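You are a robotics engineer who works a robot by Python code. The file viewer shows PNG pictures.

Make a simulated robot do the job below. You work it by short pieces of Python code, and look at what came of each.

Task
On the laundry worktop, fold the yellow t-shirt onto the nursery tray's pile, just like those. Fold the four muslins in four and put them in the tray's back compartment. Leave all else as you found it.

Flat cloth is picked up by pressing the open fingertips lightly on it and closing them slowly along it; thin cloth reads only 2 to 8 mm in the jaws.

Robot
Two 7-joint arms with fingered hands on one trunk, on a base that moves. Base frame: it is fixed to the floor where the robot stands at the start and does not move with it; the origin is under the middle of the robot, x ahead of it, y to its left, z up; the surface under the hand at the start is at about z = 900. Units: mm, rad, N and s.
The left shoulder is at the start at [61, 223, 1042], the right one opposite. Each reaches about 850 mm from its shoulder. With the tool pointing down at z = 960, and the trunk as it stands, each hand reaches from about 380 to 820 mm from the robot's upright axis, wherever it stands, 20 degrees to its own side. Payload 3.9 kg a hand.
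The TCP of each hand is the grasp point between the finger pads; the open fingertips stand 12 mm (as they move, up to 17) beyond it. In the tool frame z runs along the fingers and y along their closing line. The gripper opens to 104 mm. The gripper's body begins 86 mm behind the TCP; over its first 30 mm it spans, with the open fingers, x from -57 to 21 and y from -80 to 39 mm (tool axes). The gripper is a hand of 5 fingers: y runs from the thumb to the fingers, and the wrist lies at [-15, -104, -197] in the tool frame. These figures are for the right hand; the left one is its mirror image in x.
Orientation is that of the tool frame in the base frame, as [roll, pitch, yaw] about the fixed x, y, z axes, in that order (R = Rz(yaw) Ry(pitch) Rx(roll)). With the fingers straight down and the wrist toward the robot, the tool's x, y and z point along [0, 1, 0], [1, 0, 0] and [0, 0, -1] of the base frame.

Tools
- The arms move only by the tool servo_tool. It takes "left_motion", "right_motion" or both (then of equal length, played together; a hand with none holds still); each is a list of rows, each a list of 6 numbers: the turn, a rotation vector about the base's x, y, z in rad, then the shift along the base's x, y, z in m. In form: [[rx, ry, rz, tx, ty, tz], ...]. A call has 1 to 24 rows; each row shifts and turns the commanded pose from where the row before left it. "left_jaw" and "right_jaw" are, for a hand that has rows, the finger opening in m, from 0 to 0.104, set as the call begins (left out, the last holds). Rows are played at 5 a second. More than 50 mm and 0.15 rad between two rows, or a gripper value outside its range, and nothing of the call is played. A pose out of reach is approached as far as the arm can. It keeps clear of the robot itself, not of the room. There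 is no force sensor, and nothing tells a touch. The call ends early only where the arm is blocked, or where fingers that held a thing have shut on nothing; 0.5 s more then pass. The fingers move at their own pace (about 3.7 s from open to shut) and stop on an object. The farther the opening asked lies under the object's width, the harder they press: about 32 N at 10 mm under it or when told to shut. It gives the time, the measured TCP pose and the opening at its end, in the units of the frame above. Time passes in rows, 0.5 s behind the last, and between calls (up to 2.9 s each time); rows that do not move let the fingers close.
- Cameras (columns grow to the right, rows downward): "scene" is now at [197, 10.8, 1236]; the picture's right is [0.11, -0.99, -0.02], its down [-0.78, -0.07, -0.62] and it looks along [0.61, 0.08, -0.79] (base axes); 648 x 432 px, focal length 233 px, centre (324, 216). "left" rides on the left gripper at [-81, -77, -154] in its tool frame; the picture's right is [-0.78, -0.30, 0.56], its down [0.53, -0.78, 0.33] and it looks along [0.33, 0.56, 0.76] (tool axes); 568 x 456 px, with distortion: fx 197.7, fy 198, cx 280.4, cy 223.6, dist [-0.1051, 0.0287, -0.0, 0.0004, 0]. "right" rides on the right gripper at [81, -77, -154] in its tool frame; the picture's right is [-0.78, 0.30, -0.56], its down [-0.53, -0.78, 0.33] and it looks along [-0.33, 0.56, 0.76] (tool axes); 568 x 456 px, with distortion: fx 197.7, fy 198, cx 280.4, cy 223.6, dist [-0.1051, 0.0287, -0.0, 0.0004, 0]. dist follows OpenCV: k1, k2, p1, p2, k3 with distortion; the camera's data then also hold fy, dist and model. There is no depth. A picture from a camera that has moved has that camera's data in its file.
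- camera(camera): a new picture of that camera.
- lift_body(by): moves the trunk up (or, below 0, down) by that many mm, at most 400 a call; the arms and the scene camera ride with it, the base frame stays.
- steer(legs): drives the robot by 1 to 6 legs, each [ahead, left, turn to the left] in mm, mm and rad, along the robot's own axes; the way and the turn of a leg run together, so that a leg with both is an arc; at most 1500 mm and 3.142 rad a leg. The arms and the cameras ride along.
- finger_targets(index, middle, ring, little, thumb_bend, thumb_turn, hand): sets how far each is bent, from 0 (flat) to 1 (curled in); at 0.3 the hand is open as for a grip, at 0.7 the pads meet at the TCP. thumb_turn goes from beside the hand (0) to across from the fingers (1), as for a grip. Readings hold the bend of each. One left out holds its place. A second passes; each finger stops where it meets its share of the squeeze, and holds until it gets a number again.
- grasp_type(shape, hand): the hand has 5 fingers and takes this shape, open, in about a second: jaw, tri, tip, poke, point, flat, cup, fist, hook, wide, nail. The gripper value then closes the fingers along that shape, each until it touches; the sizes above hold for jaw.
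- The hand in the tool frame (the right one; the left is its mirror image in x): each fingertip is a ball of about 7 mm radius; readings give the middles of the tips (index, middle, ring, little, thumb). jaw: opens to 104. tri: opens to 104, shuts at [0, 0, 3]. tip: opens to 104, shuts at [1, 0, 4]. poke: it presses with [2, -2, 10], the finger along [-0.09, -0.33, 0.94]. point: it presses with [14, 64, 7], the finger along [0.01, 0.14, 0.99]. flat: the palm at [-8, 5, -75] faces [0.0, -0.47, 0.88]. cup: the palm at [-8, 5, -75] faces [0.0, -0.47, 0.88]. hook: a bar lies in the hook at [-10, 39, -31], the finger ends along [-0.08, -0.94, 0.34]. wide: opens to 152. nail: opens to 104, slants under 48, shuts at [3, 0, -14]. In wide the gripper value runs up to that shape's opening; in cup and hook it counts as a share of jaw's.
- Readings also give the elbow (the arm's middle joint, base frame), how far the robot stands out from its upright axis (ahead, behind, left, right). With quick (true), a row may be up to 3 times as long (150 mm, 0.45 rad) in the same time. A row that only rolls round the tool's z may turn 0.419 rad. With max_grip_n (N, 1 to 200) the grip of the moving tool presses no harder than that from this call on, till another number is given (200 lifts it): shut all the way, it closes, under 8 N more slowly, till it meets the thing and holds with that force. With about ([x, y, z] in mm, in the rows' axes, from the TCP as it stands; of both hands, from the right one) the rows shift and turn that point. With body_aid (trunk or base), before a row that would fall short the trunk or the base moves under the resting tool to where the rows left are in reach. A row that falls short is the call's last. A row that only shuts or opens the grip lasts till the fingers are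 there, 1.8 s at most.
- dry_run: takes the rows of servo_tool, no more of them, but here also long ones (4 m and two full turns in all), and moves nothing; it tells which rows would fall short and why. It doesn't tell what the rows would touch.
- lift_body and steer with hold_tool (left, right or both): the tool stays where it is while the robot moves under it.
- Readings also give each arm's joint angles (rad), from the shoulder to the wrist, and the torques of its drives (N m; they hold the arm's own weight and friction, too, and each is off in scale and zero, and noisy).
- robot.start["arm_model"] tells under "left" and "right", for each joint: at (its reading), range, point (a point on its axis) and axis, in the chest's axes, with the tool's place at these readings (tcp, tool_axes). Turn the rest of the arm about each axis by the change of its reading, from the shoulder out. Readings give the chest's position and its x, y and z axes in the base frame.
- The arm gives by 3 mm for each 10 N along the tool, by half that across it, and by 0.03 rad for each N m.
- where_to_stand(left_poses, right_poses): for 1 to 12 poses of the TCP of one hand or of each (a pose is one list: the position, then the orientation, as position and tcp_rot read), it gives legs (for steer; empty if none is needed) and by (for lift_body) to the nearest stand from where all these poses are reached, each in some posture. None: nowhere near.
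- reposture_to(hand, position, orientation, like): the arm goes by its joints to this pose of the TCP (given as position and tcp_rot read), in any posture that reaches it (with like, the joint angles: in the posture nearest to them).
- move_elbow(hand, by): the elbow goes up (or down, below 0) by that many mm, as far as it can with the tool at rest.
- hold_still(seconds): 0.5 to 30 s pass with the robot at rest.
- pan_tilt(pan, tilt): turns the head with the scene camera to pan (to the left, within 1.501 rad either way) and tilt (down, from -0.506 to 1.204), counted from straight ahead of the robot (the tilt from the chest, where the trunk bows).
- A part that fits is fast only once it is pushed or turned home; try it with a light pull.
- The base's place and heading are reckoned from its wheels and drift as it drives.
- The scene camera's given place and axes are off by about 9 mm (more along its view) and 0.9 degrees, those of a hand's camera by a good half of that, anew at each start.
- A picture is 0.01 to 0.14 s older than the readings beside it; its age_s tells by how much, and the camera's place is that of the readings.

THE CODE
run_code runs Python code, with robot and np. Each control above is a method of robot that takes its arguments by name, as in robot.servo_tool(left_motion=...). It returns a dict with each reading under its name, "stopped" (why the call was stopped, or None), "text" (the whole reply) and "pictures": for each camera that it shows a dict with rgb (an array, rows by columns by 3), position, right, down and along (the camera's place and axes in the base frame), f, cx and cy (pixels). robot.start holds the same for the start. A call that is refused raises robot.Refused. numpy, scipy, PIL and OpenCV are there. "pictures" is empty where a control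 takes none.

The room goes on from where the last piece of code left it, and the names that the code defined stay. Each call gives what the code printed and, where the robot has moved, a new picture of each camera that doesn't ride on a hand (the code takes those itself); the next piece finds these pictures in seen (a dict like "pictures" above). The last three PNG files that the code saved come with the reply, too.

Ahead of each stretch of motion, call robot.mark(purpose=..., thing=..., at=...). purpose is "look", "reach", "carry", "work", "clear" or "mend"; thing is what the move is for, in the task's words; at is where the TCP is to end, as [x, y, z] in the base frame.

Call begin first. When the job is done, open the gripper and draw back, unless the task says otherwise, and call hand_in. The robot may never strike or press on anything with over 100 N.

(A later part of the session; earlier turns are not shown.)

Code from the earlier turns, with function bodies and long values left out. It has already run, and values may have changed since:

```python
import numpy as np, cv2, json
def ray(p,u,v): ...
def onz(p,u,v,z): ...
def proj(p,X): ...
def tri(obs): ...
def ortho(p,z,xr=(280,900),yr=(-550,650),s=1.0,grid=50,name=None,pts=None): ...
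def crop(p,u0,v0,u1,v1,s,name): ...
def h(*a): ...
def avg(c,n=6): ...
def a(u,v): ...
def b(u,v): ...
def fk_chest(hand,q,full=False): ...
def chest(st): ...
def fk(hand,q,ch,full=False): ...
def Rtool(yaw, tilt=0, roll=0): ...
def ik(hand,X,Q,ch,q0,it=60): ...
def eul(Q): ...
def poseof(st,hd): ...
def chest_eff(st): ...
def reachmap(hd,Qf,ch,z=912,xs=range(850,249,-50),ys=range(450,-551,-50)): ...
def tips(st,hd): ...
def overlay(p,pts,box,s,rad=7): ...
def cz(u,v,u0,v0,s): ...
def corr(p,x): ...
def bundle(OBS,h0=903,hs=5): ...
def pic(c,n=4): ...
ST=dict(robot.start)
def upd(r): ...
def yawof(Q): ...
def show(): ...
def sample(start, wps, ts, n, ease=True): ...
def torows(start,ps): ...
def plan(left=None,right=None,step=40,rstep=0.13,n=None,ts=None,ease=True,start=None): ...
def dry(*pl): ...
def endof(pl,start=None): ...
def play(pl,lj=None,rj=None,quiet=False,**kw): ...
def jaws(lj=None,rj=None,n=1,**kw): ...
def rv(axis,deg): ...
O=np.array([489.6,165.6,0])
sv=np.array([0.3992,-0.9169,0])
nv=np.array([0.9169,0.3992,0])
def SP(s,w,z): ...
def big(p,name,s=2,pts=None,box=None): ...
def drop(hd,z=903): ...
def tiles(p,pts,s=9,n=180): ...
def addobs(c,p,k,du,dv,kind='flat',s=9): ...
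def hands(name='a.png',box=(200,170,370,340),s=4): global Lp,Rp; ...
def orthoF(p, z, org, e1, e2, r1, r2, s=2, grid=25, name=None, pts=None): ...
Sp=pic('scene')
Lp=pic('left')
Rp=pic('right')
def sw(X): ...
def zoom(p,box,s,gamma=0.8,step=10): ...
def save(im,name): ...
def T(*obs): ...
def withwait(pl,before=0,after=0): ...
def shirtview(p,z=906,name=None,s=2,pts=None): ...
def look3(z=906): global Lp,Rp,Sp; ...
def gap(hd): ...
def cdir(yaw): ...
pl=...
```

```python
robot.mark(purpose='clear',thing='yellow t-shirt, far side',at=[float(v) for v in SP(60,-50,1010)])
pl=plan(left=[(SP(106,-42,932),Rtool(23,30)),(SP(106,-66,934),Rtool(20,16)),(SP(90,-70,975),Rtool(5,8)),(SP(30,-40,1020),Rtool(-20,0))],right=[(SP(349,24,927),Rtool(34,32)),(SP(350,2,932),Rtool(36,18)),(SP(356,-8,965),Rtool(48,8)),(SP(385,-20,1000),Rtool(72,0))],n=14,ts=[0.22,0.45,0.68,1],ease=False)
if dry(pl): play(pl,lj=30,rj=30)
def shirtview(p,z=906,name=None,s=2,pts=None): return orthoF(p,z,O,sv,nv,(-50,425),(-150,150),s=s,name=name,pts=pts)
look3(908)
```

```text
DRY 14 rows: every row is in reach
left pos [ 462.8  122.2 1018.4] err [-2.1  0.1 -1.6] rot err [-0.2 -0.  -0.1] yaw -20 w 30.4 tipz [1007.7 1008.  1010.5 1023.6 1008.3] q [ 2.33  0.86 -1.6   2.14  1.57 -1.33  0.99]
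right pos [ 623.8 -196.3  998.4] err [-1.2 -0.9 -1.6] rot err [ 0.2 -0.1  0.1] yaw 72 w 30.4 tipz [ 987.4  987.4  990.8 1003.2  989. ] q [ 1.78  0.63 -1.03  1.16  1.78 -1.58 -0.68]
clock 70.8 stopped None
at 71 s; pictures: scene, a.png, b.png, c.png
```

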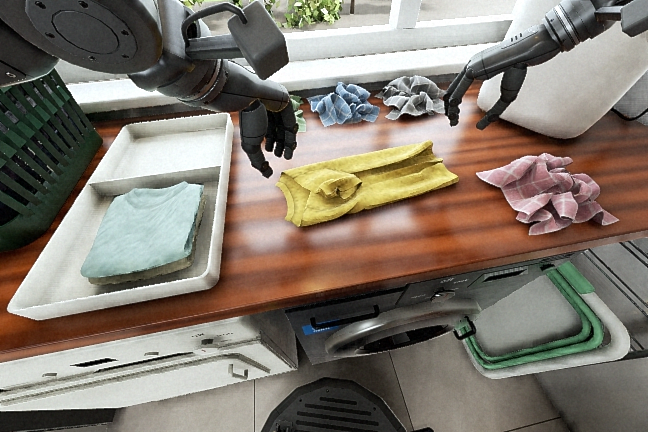

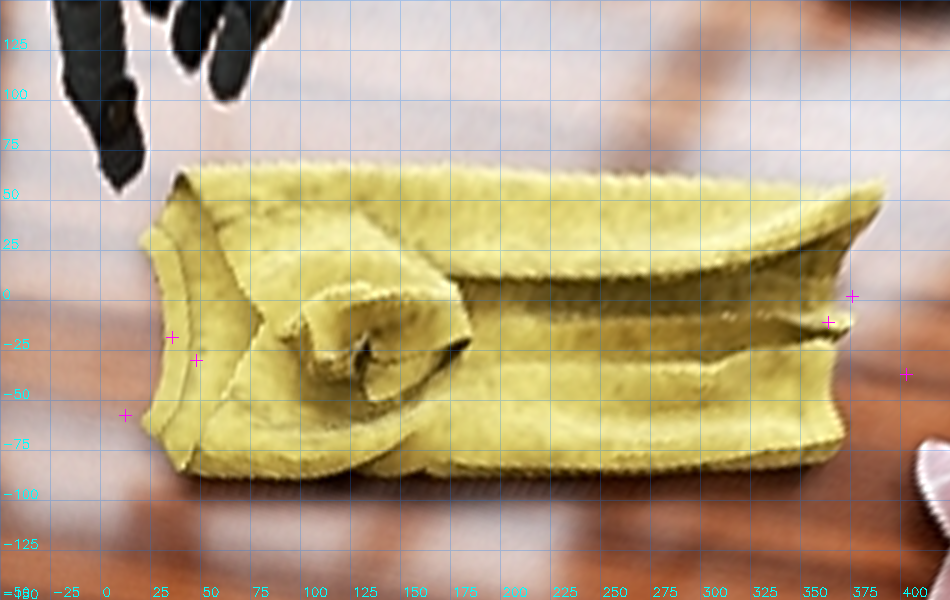

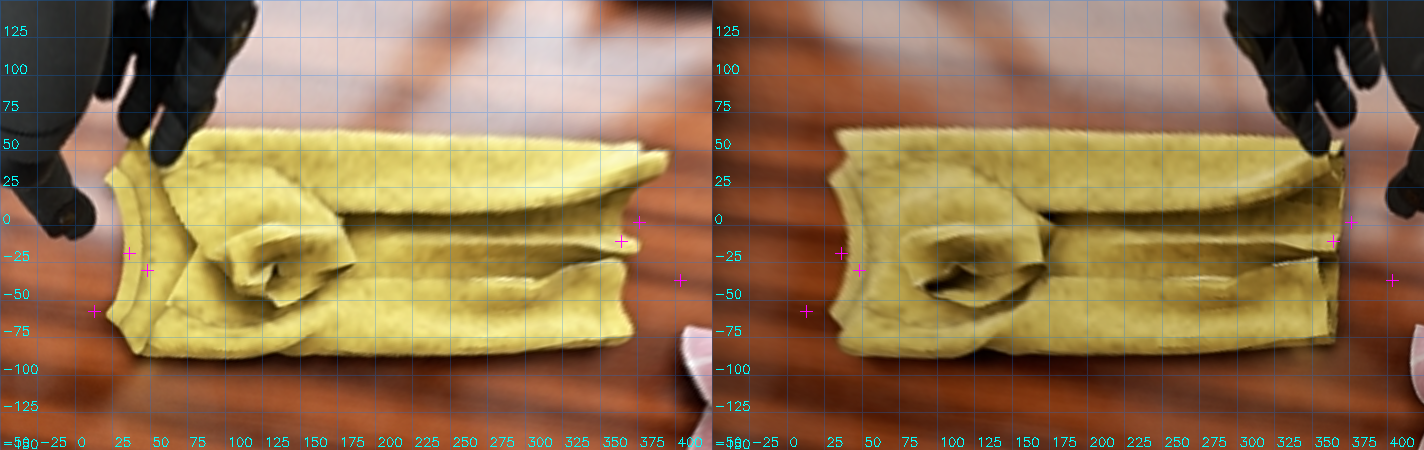

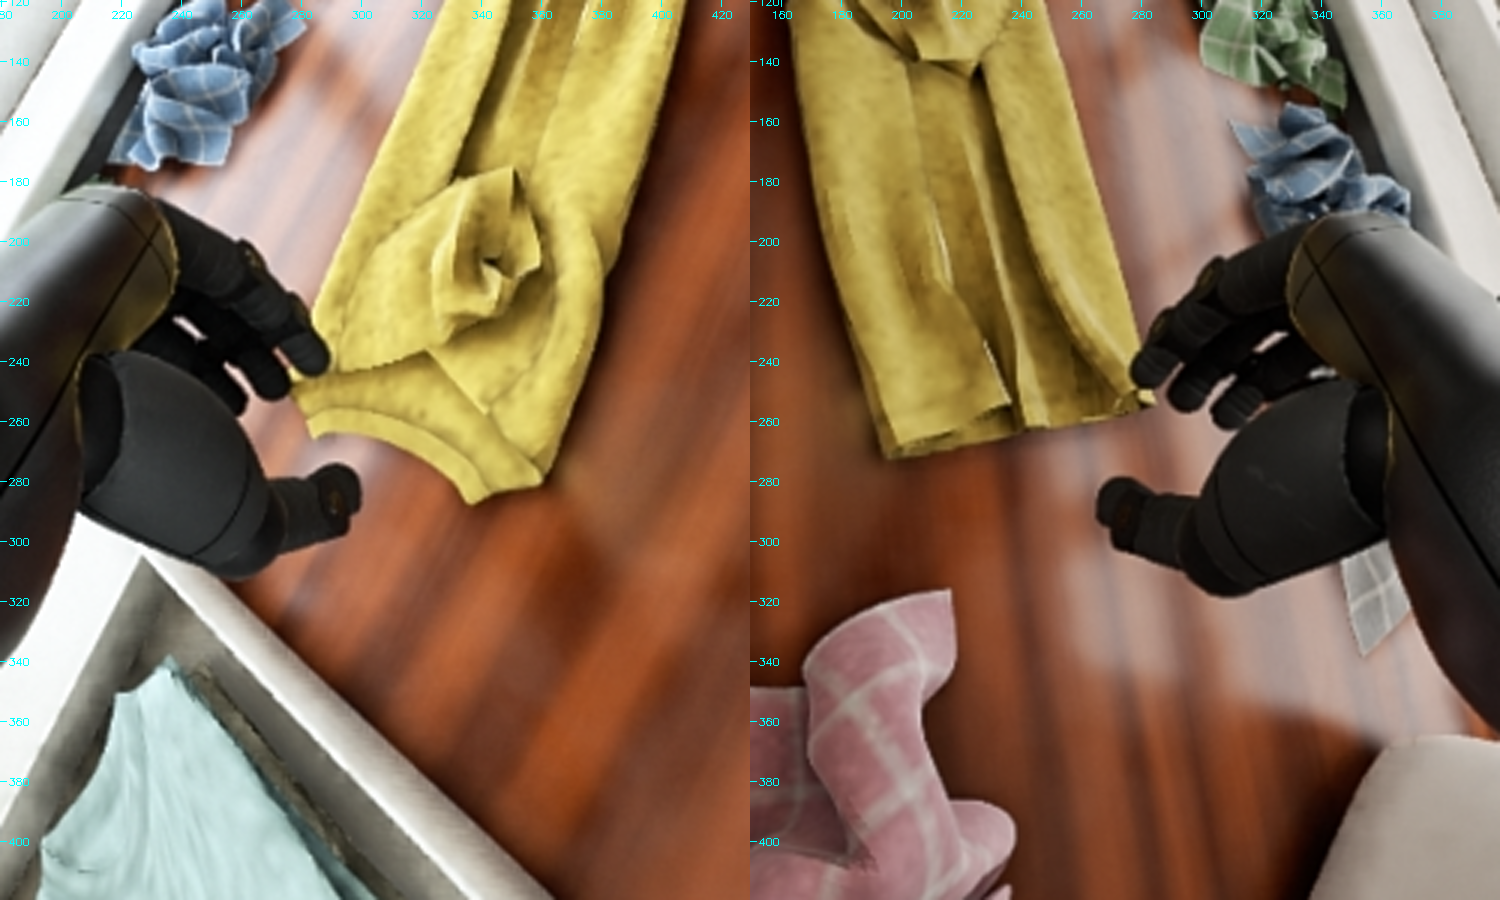

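```python
save(zoom(Sp,(270,135,470,235),7),'a.png');save(zoom(Lp,(275,150,395,300),8),'b.png');save(np.hstack([zoom(Rp,(165,70,265,170),7),zoom(Rp,(185,190,295,290),7)]),'c.png')
```

```text
at 71 s; pictures: a.png, b.png, c.png
```

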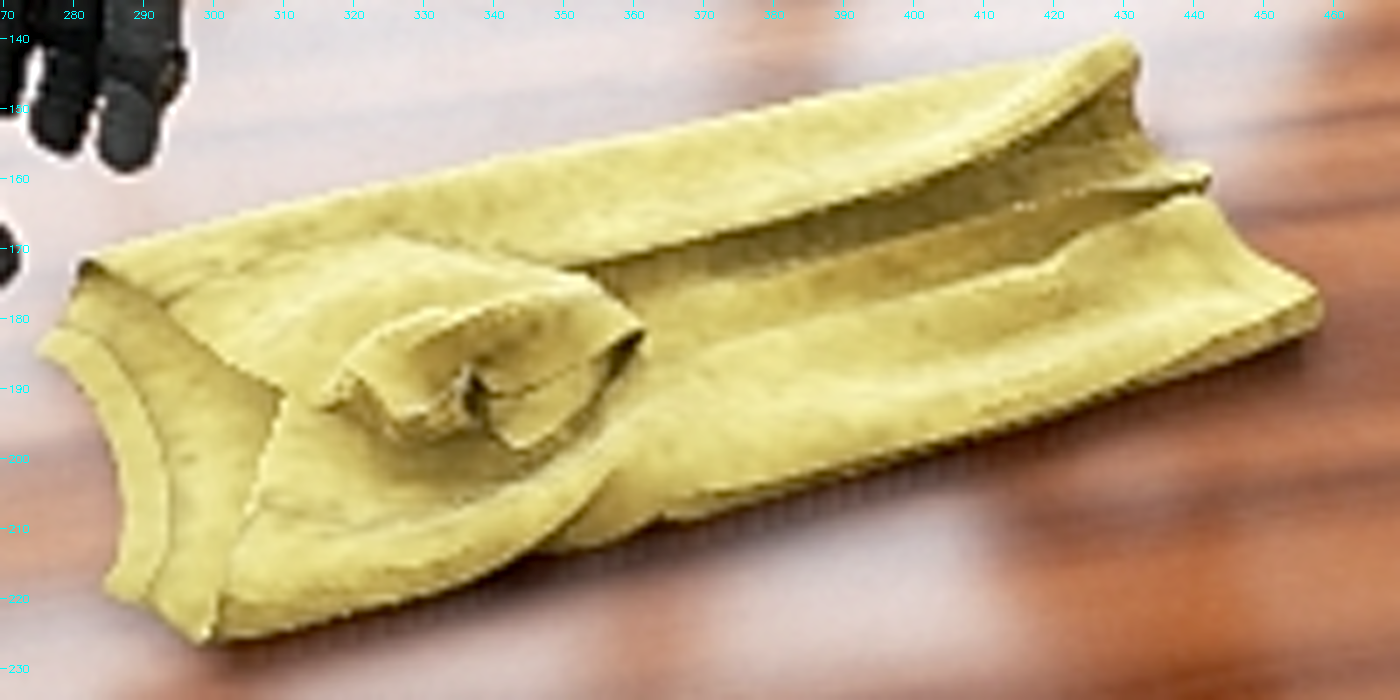

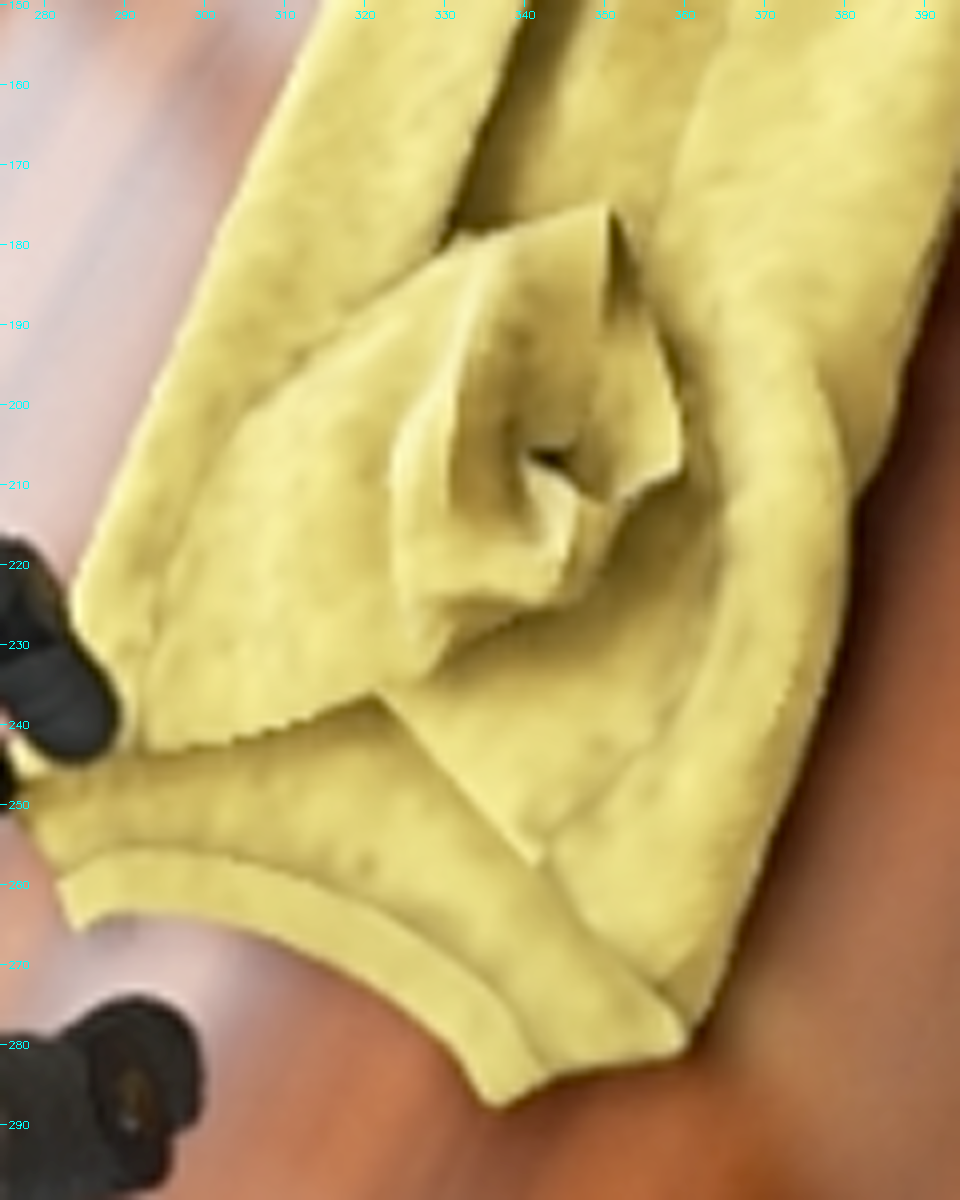

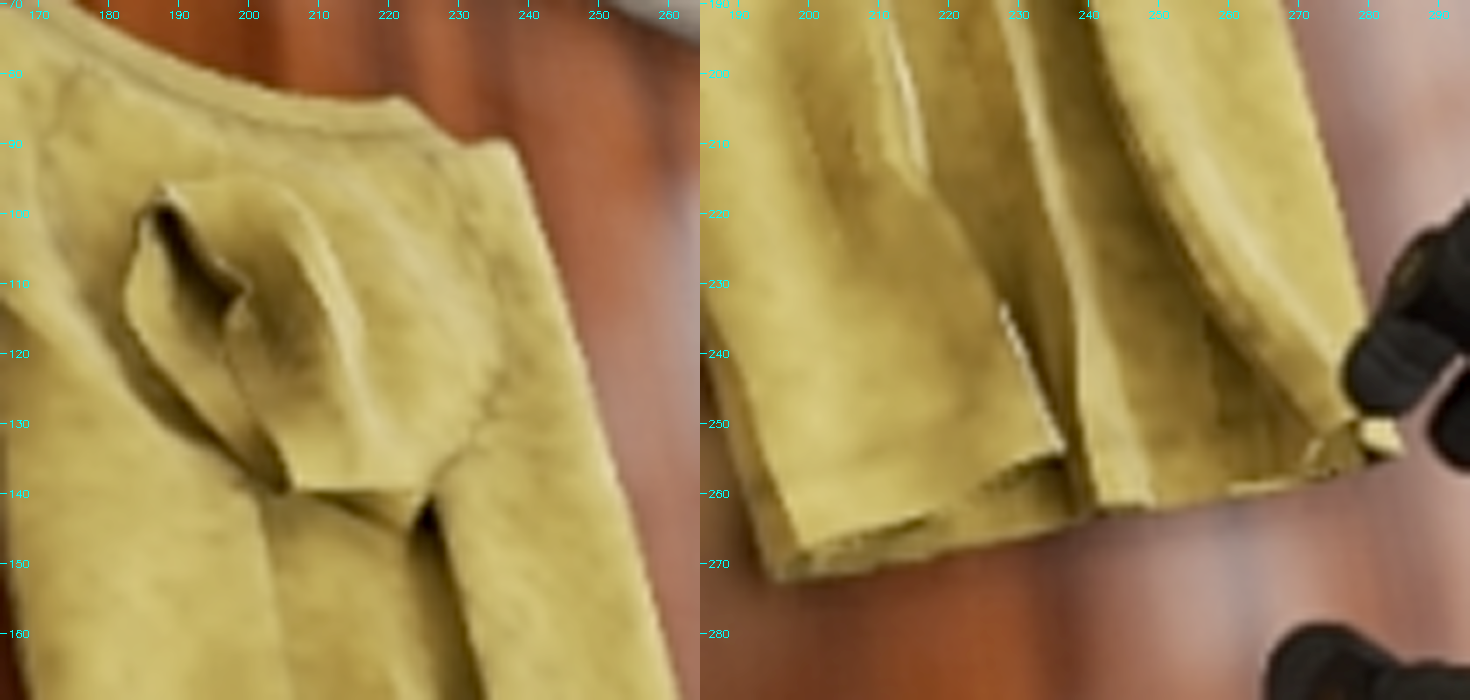

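```python
for n,o in {'cuff low':[(Sp,361.5,182),(Lp,350.5,175),(Rp,206,139.5)],'cuff mid':[(Sp,344,198.5),(Lp,360,207.5),(Rp,182,113)],'cuff top':[(Sp,336.5,187),(Lp,340,207),(Rp,199.5,111)],'pin':[(Sp,328,195),(Lp,344,224),(Rp,188,97)],'ridge':[(Sp,335,179),(Lp,330.5,200),(Rp,215,114)],'far corner':[(Sp,431,141),(Rp,274,252)],'nearflap':[(Sp,441,162.5),(Rp,236.5,254.5)],'near fold':[(Sp,458,177),(Rp,198,268)],'hem ridge':[(Sp,442,159),(Rp,241,262)]}.items():
    X,e=T(*o);print(n,sw(X),e)
# reach tests from the present stand
def ikp(hd,X,Q,ch=None):
    q,e=ik(hd,X,Q,ch or chest_eff(ST),ST[hd+'_joint angles'],80);return round(e,1)
for y in (113.5,100,90):
    print(y,[ikp('right',SP(362,w,914),Rtool(y)) for w in (-60,-15,35)],[ikp('right',SP(45,w,930),Rtool(y,-35)) for w in (-60,-15,35)],[ikp('right',SP(205,w,1060),Rtool(y,-15)) for w in (-60,-15,35)])
for y in (-66.5,-50,-35):
    print(y,[ikp('left',SP(362,w,914),Rtool(y)) for w in (-60,-15,35)],[ikp('left',SP(45,w,930),Rtool(y,35)) for w in (-60,-15,35)],[ikp('left',SP(205,w,914),Rtool(y)) for w in (-60,-15,35)])
```

```text
cuff low [180. -30. 919.] [0.7, 0.8, 0.3]
cuff mid [133. -58. 916.] [0.2, 0.3, 0.1]
cuff top [128. -31. 922.] [1.1, 0.8, 0.6]
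pin [105. -46. 923.] [1.6, 1.6, 0.1]
ridge [133. -12. 925.] [1.4, 3.2, 2.8]
far corner [365.  24. 930.] [1.6, 1.6]
nearflap [356. -28. 917.] [1.8, 1.8]
near fold [362. -76. 916.] [0.7, 0.7]
hem ridge [366. -21. 916.] [0.9, 0.9]
113.5 [np.float64(0.0), np.float64(0.0), np.float64(37.5)] [np.float64(0.0), np.float64(0.1), np.float64(5.0)] [np.float64(0.1), np.float64(0.3), np.float64(0.2)]
100 [np.float64(0.0), np.float64(0.1), np.float64(0.3)] [np.float64(0.0), np.float64(0.1), np.float64(7.2)] [np.float64(0.1), np.float64(0.1), np.float64(0.2)]
90 [np.float64(0.4), np.float64(0.4), np.float64(0.2)] [np.float64(0.1), np.float64(0.1), np.float64(8.1)] [np.float64(0.2), np.float64(0.1), np.float64(0.1)]
-66.5 [np.float64(0.0), np.float64(0.2), np.float64(0.1)] [np.float64(0.1), np.float64(0.0), np.float64(0.1)] [np.float64(0.1), np.float64(0.0), np.float64(0.2)]
-50 [np.float64(0.2), np.float64(0.0), np.float64(0.4)] [np.float64(0.0), np.float64(0.2), np.float64(0.1)] [np.float64(0.2), np.float64(0.0), np.float64(0.0)]
-35 [np.float64(0.2), np.float64(0.3), np.float64(0.2)] [np.float64(23.7), np.float64(0.1), np.float64(0.1)] [np.float64(0.2), np.float64(0.2), np.float64(0.3)]
at 71 s; pictures: none, as the robot has not moved
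```

```python
QLh=Rtool(-66.5,-5);QRh=Rtool(113.5,5)
robot.mark(purpose='reach',thing='yellow t-shirt, hem',at=[float(v) for v in SP(353,-57,914)])
p1=plan(left=[(SP(220,15,1005),Rtool(-52)),(SP(345,36,975),Rtool(-65,-4)),(SP(353,36,950),QLh)],right=[(SP(372,-45,985),Rtool(98)),(SP(356,-58,965),Rtool(111,4)),(SP(353,-58,948),QRh)])
e=endof(p1);p2=plan(left=[(SP(353,36,914.5),QLh)],right=[(SP(353,-58,914.5),QRh)],start=e,step=12);e=endof(p2,e)
arc=[(335,938,0.03),(300,985,0.15),(250,1015,0.33),(200,1023,0.5),(145,1012,0.68),(95,975,0.88),(68,937,1)]
def halve(e,tl=35,tr=35): return plan(left=[(SP(s,36+7*min(1,3*f),z),Rtool(-66.5,-5+(tl+5)*f)) for s,z,f in arc],right=[(SP(s,-58-7*min(1,3*f),z),Rtool(113.5,5-(tr+5)*f)) for s,z,f in arc],start=e,step=30)
if dry(p1,p2,halve(e)): play(p1,lj=35,rj=35);look3(906)
```

```text
DRY 24 rows: left hand would fall short: row 7, 8, 9, 10, 11, 12, 13 (row 7: the arm is stretched; short by 11.0 mm and 0.017 rad; another posture of the arm reaches the last pose; with body_aid the robot looks for a place from which the rows are in reach)
at 71 s; pictures: scene
```

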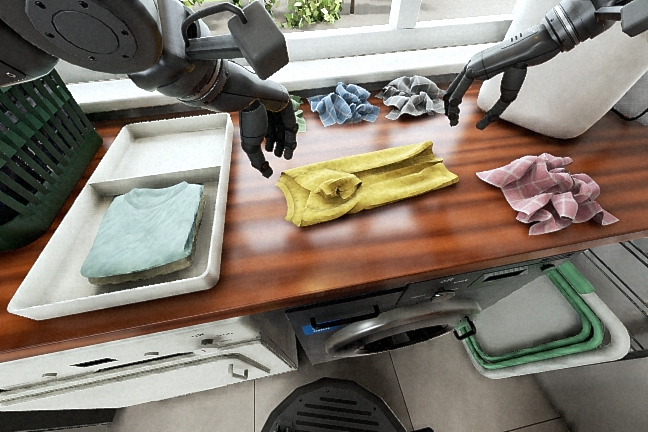

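```python
for lean in (10,16,22):
    Ln=rv(-sv,-lean)
    QLh=Ln@Rtool(-66.5,-4)
    p1=plan(left=[(SP(220,15,1000),rv(-sv,-lean/2)@Rtool(-52)),(SP(338,36,965),Ln@Rtool(-65,0)),(SP(353,36,948),QLh)],right=[(SP(372,-45,985),Rtool(98)),(SP(356,-58,965),Rtool(111,4)),(SP(353,-58,948),QRh)])
    e=endof(p1);p2=plan(left=[(SP(353,36,914.5),QLh)],right=[(SP(353,-58,914.5),QRh)],start=e,step=12);e=endof(p2,e)
    def halve(e,tl=35,tr=35): return plan(left=[(SP(s,36+7*min(1,3*f),z),Ln@Rtool(-66.5,-4+(tl+4)*f)) for s,z,f in arc],right=[(SP(s,-58-7*min(1,3*f),z),Rtool(113.5,5-(tr+5)*f)) for s,z,f in arc],start=e,step=30)
    print(lean)
    if dry(p1,p2,halve(e)): break
```

```text
10
DRY 24 rows: every row is in reach
at 71 s; pictures: scene
```

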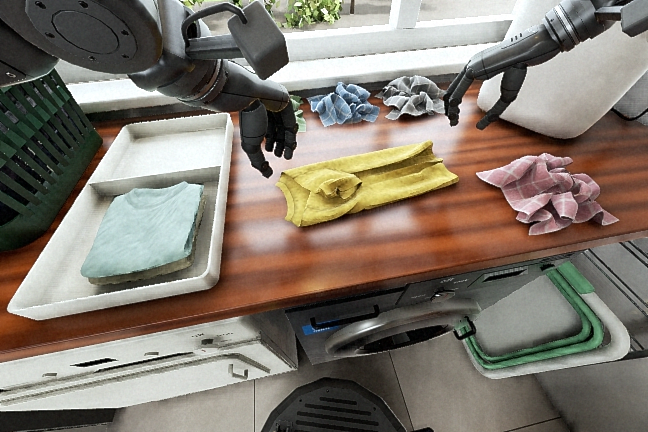

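```python
play(p1,lj=35,rj=35);look3(906)
```

```text
left pos [ 663.4 -142.2  945.5] err [-0.1  1.5 -2.5] rot err [0.2 0.5 0.5] yaw -65 w 35.2 tipz [931.9 934.3 941.  955.  937.7] q [ 1.96 -0.18 -1.52  0.65  1.71 -1.13 -0.36]
right pos [ 576.1 -182.3  946.4] err [-1.2 -1.1 -1.6] rot err [ 0.4  0.1 -0. ] yaw 113 w 35.2 tipz [938.  937.7 941.3 953.9 933.4] q [ 1.66  0.55 -0.98  1.05  1.98 -1.87 -1.3 ]
clock 73.5 stopped None
at 74 s; pictures: scene, a.png, b.png, c.png
```

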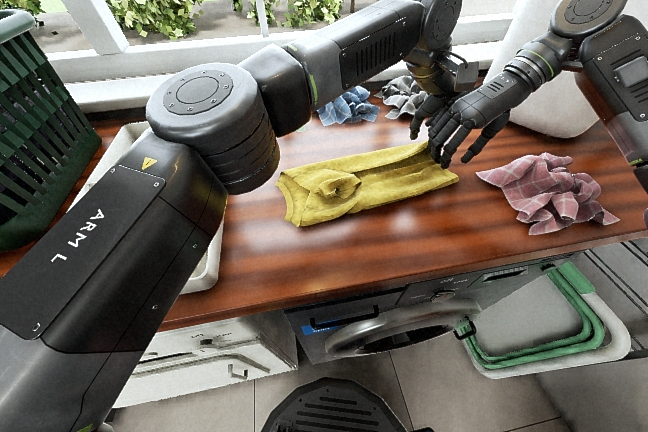

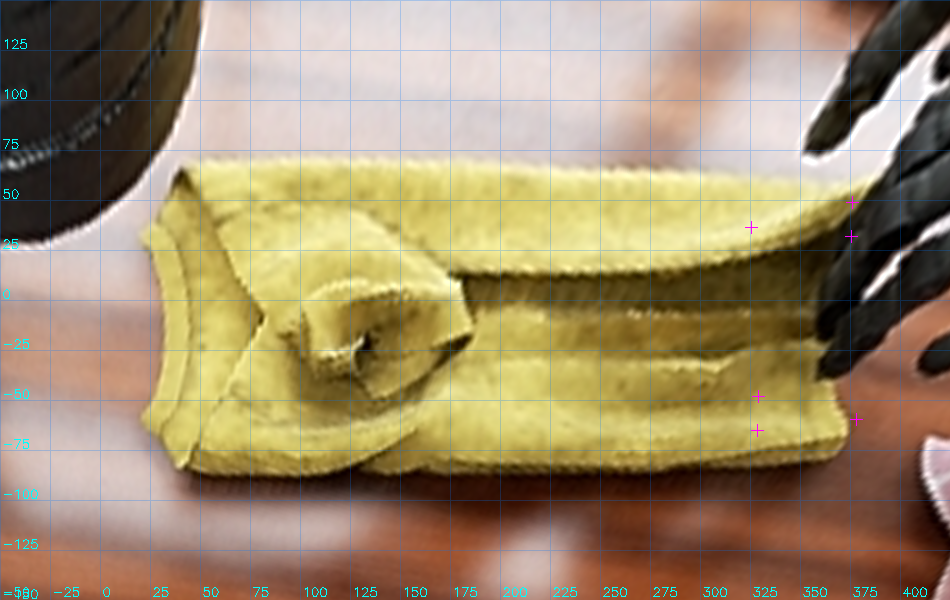

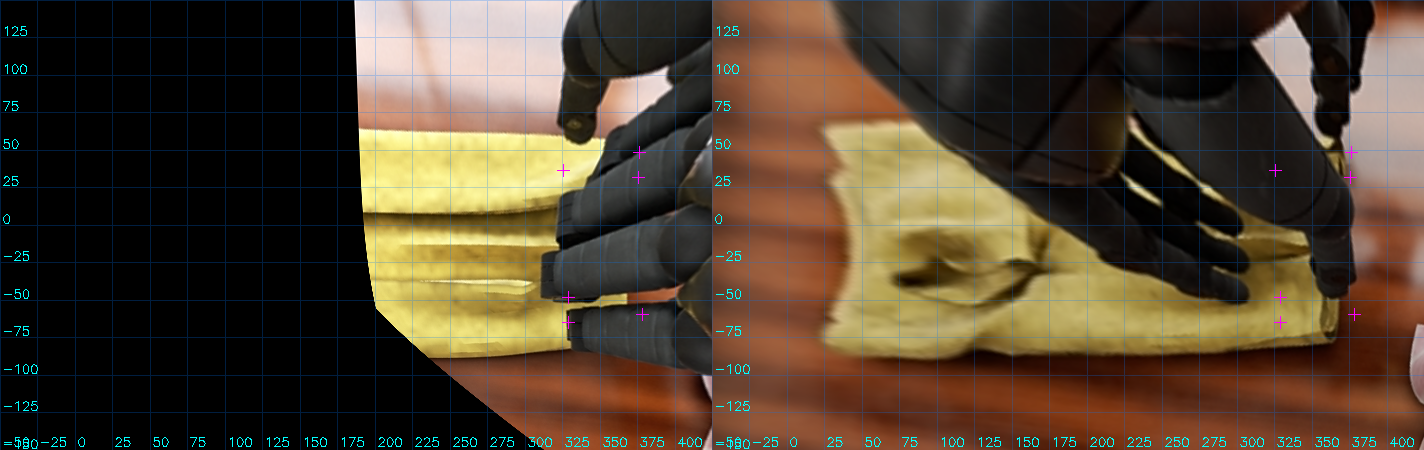

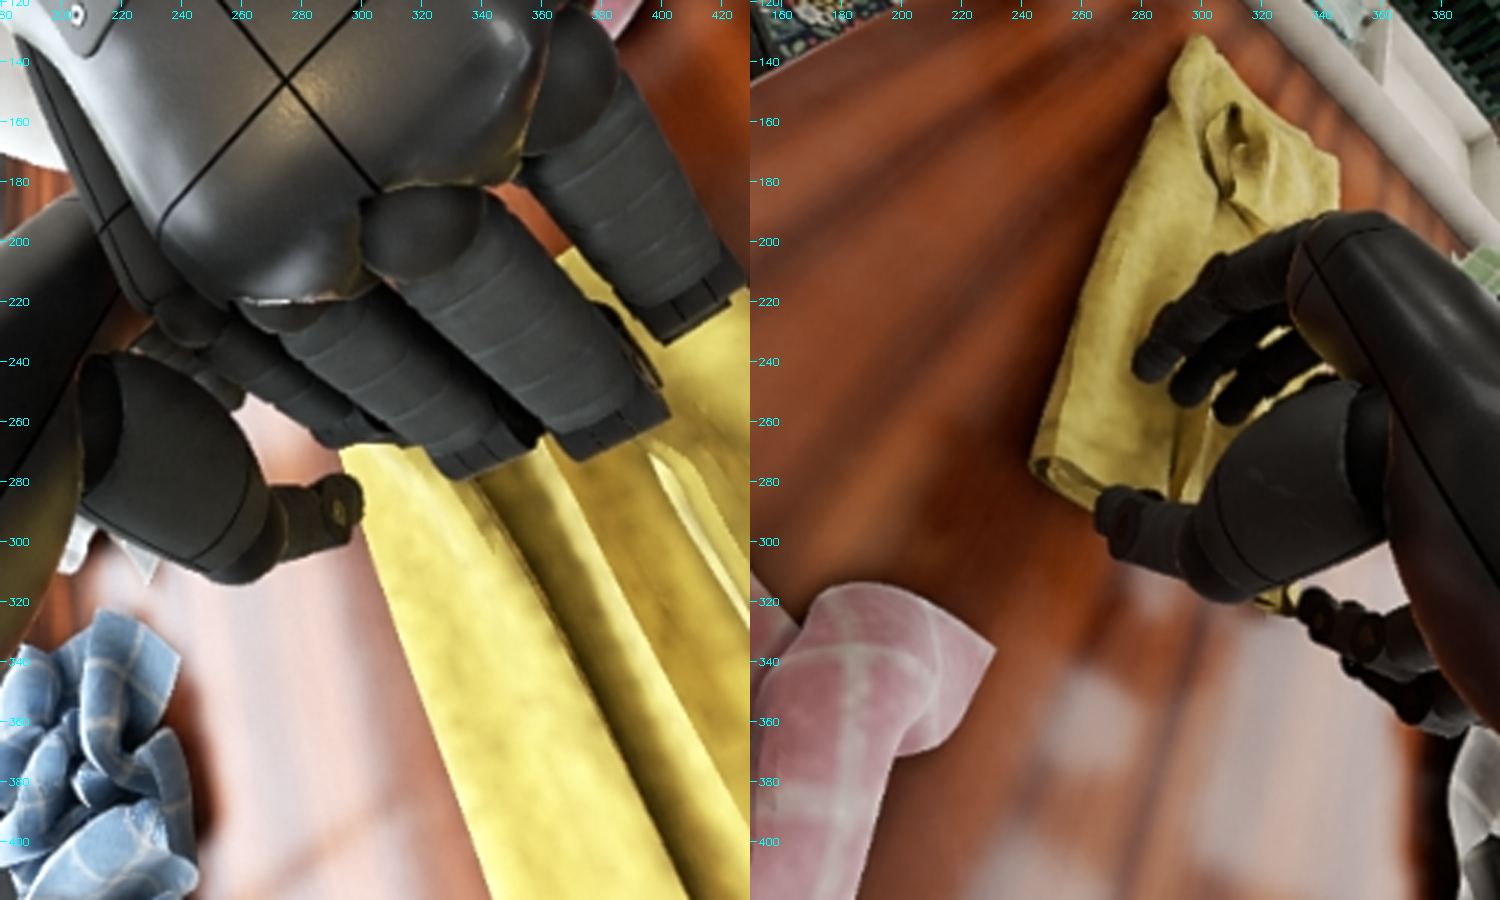

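```python
play(plan(left=[(SP(355,36,916),QLh)],right=[(SP(353,-58,915),QRh)],step=10));hands('b.png')
play(withwait(plan(left=[(SP(344,36,914),QLh)],right=[(SP(341,-58,913.5),QRh)],n=7,ease=False),0,2),lj=0,rj=0,max_grip_n=20);print(gap('left'),gap('right'));hands()
Sp=pic('scene');save(zoom(Sp,(370,110,490,200),10),'c.png')
```

```text
left pos [ 663.8 -145.5  915.2] err [-0.5  0.  -0.8] rot err [0.1 0.2 0.4] yaw -65 w 35.2 tipz [901.7 904.2 910.9 924.9 907.3] q [ 1.91 -0.17 -1.54  0.69  1.67 -1.08 -0.34]
right pos [ 576.3 -182.9  914.5] err [-1.  -1.7 -0.5] rot err [ 0.4  0.1 -0.1] yaw 113 w 35.2 tipz [906.1 905.8 909.4 922.  901.5] q [ 1.6   0.56 -0.98  1.08  1.96 -1.83 -1.33]
clock 74.8 stopped None
left pos [ 656.4 -137.3  914.9] err [-3.5 -1.9  0.9] rot err [ 0.1  0.2 -0.5] yaw -66 w 0.0 tipz [901.3 906.2 911.9 926.8 904.2] q [ 1.9  -0.12 -1.54  0.78  1.66 -1.08 -0.31]
right pos [ 571.4 -171.6  914.7] err [-1.1 -1.4  1.2] rot err [ 0.4 -0.1 -0. ] yaw 113 w 0.0 tipz [903.6 903.5 907.8 919.9 903. ] q [ 1.6   0.56 -1.    1.11  1.97 -1.8  -1.31]
clock 77.1 stopped None
[14.1  7.7] [12.7 10.8]
at 77 s; pictures: scene, b.png, a.png, c.png
```

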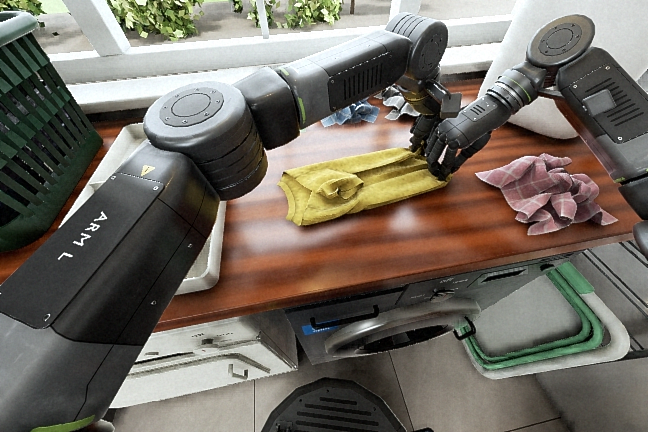

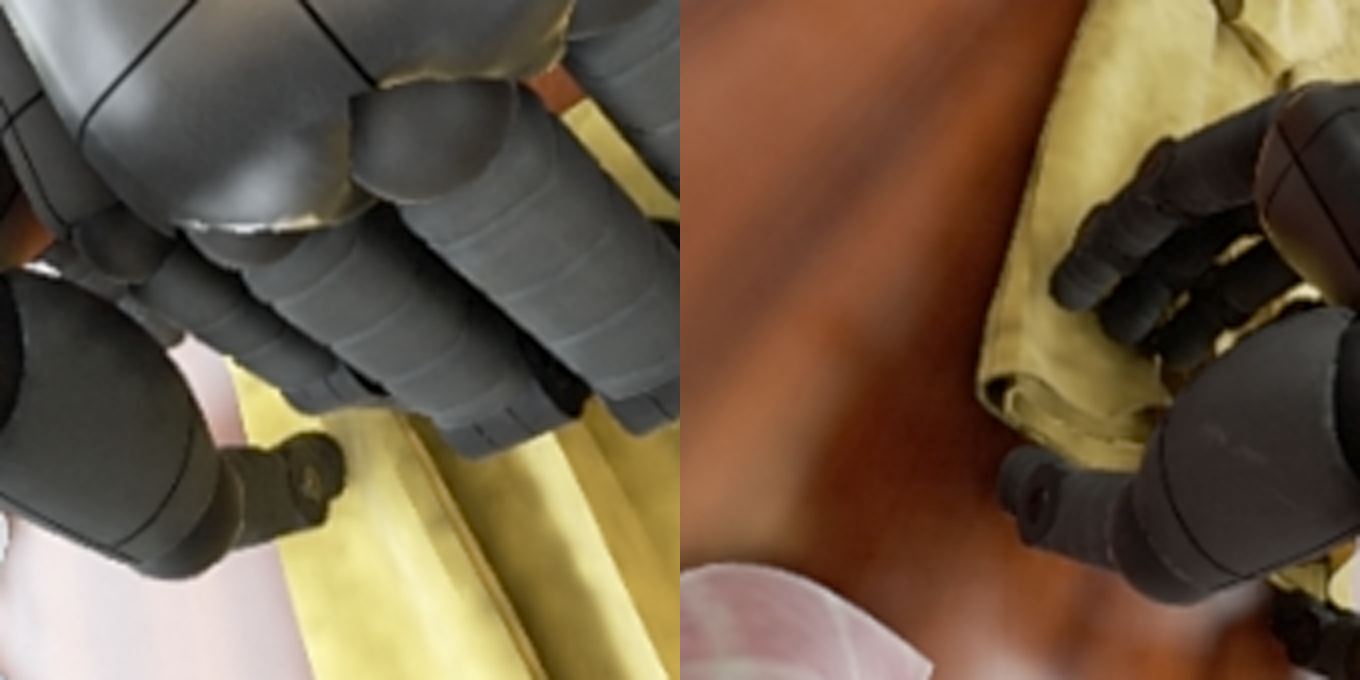

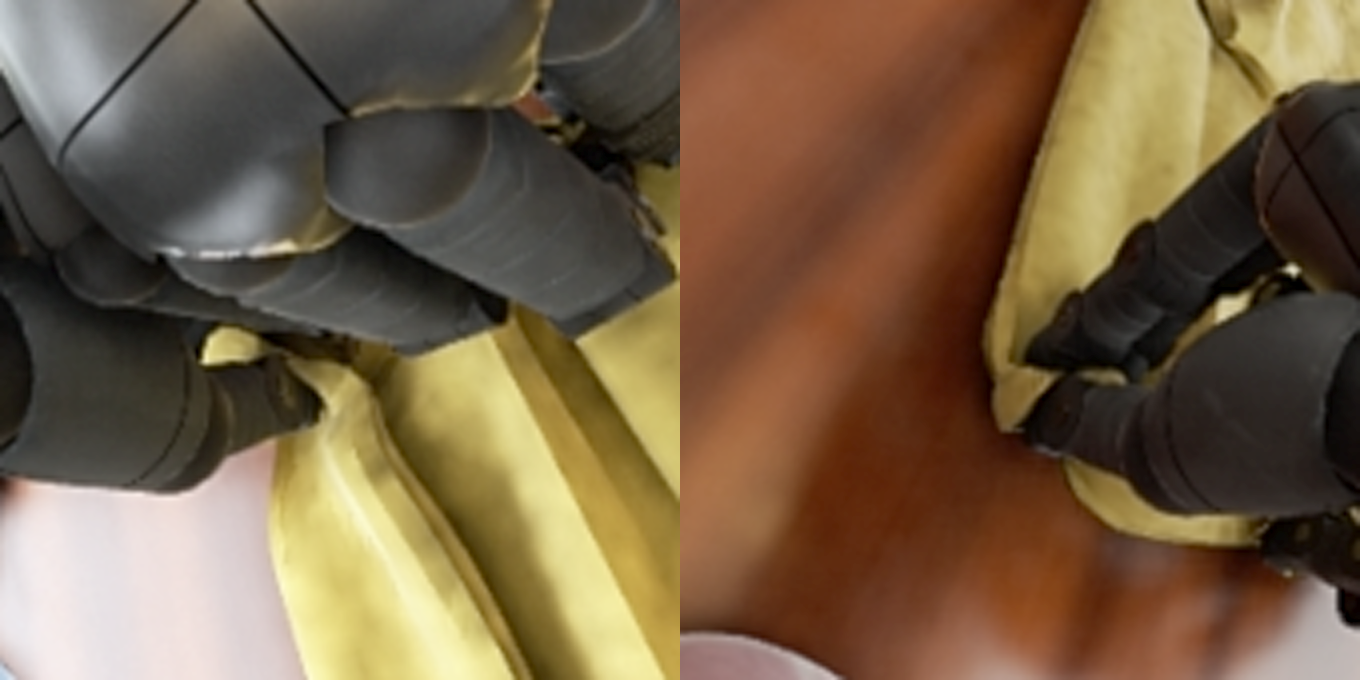

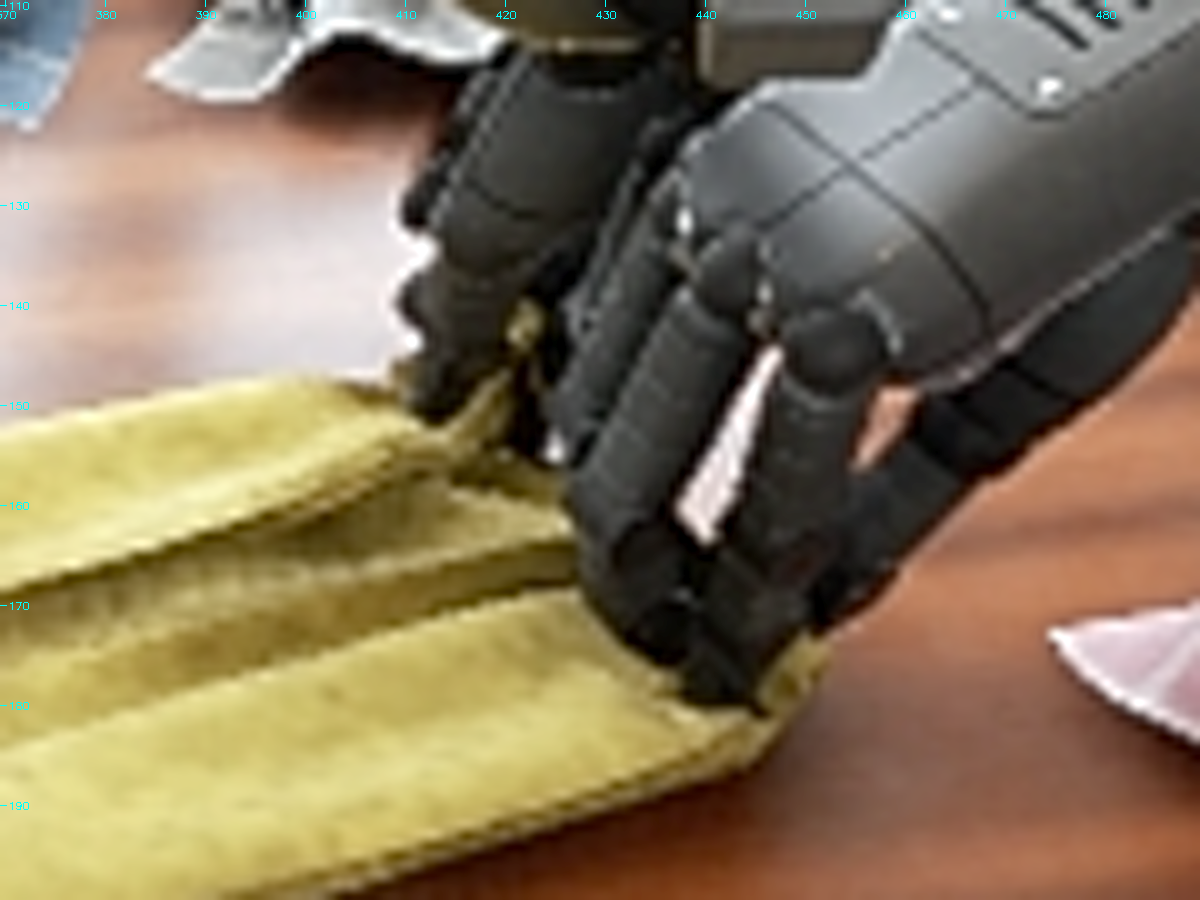

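```python
robot.mark(purpose='work',thing='yellow t-shirt, fold the hem up to the shoulders',at=[float(v) for v in SP(70,-64,937)])
arc=[(328,940,0.03),(295,985,0.15),(250,1013,0.33),(200,1021,0.5),(145,1010,0.68),(97,975,0.88),(70,938,1)]
def halve(part,tl=35,tr=35): return plan(left=[(SP(s,36+6*min(1,3*f),z),Ln@Rtool(-66.5,-4+(tl+4)*f)) for s,z,f in part],right=[(SP(s,-58-7*min(1,3*f),z),Rtool(113.5,5-(tr+5)*f)) for s,z,f in part],step=28)
pl=halve(arc[:4])
if dry(pl): play(pl)
print(gap('left'),gap('right'))
Sp=pic('scene');Lp=pic('left');Rp=pic('right');save(zoom(Sp,(260,60,480,240),5),'a.png');save(np.hstack([zoom(Lp,(200,150,500,450),2,1,20),zoom(Rp,(130,130,430,430),2,1,20)]),'b.png')
```

```text
DRY 9 rows: every row is in reach
left pos [ 606.7   -1.1 1018.7] err [-1.2 -0.1 -2.3] rot err [-0.  -0.2  0.2] yaw -69 w 0.0 tipz [1007.1 1009.1 1015.9 1031.4 1005.3] q [ 1.96  0.54 -1.4   1.55  1.71 -0.91 -0.2 ]
right pos [ 509.9  -44.6 1019.5] err [ 0.1 -0.9 -1.5] rot err [-0.  -0.2 -0.1] yaw 113 w 0.0 tipz [1007.2 1007.8 1012.4 1023.7 1011.1] q [ 1.89  0.31 -1.1   1.35  1.88 -1.83 -0.79]
clock 79.7 stopped None
[13.   8.5] [12.7 10.8]
at 80 s; pictures: scene, a.png, b.png
```

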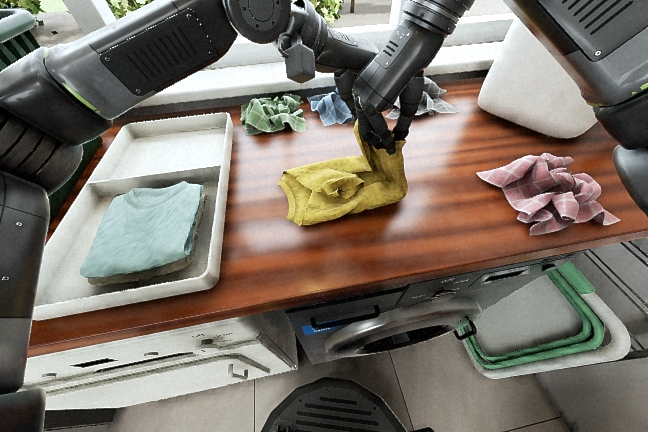

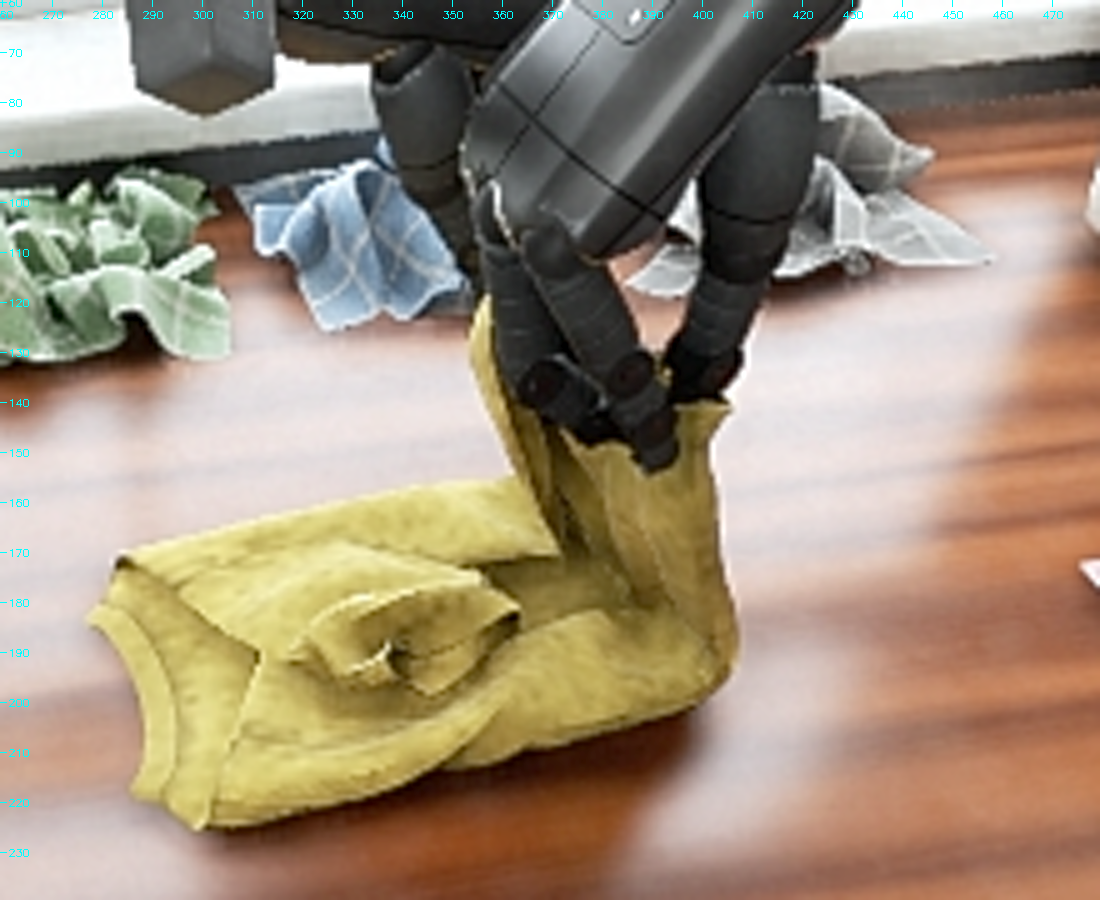

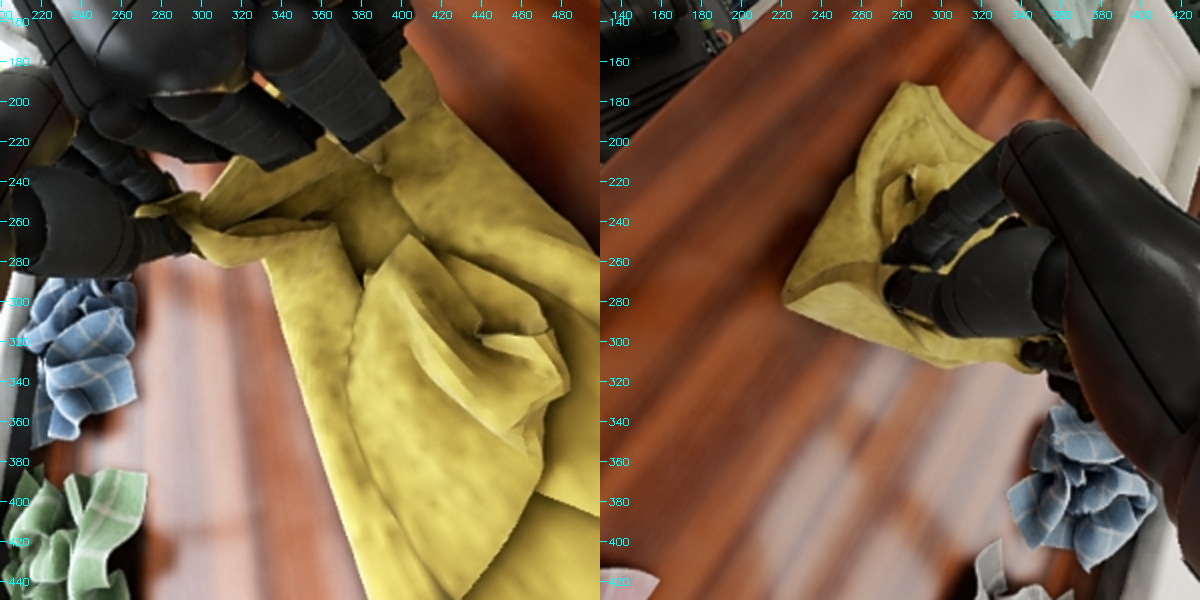

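```python
pl=halve(arc[4:])
if dry(pl): play(pl)
look3(910)
```

```text
DRY 7 rows: every row is in reach
left pos [554.4 118.7 935.5] err [-1.7  0.5 -2.5] rot err [0.  0.2 0. ] yaw -73 w 0.0 tipz [926.2 926.  932.6 947.  920.5] q [ 1.47  1.07 -1.2   1.91  2.03 -0.55 -0.77]
right pos [457.9  75.2 936.7] err [-0.  -0.3 -1.3] rot err [ 0.1 -0.  -0.1] yaw 113 w 0.0 tipz [923.9 925.  929.5 938.7 931.6] q [ 2.04 -0.04 -1.53  1.38  1.84 -1.62 -0.55]
clock 81.9 stopped None
at 82 s; pictures: scene, a.png, b.png, c.png
```

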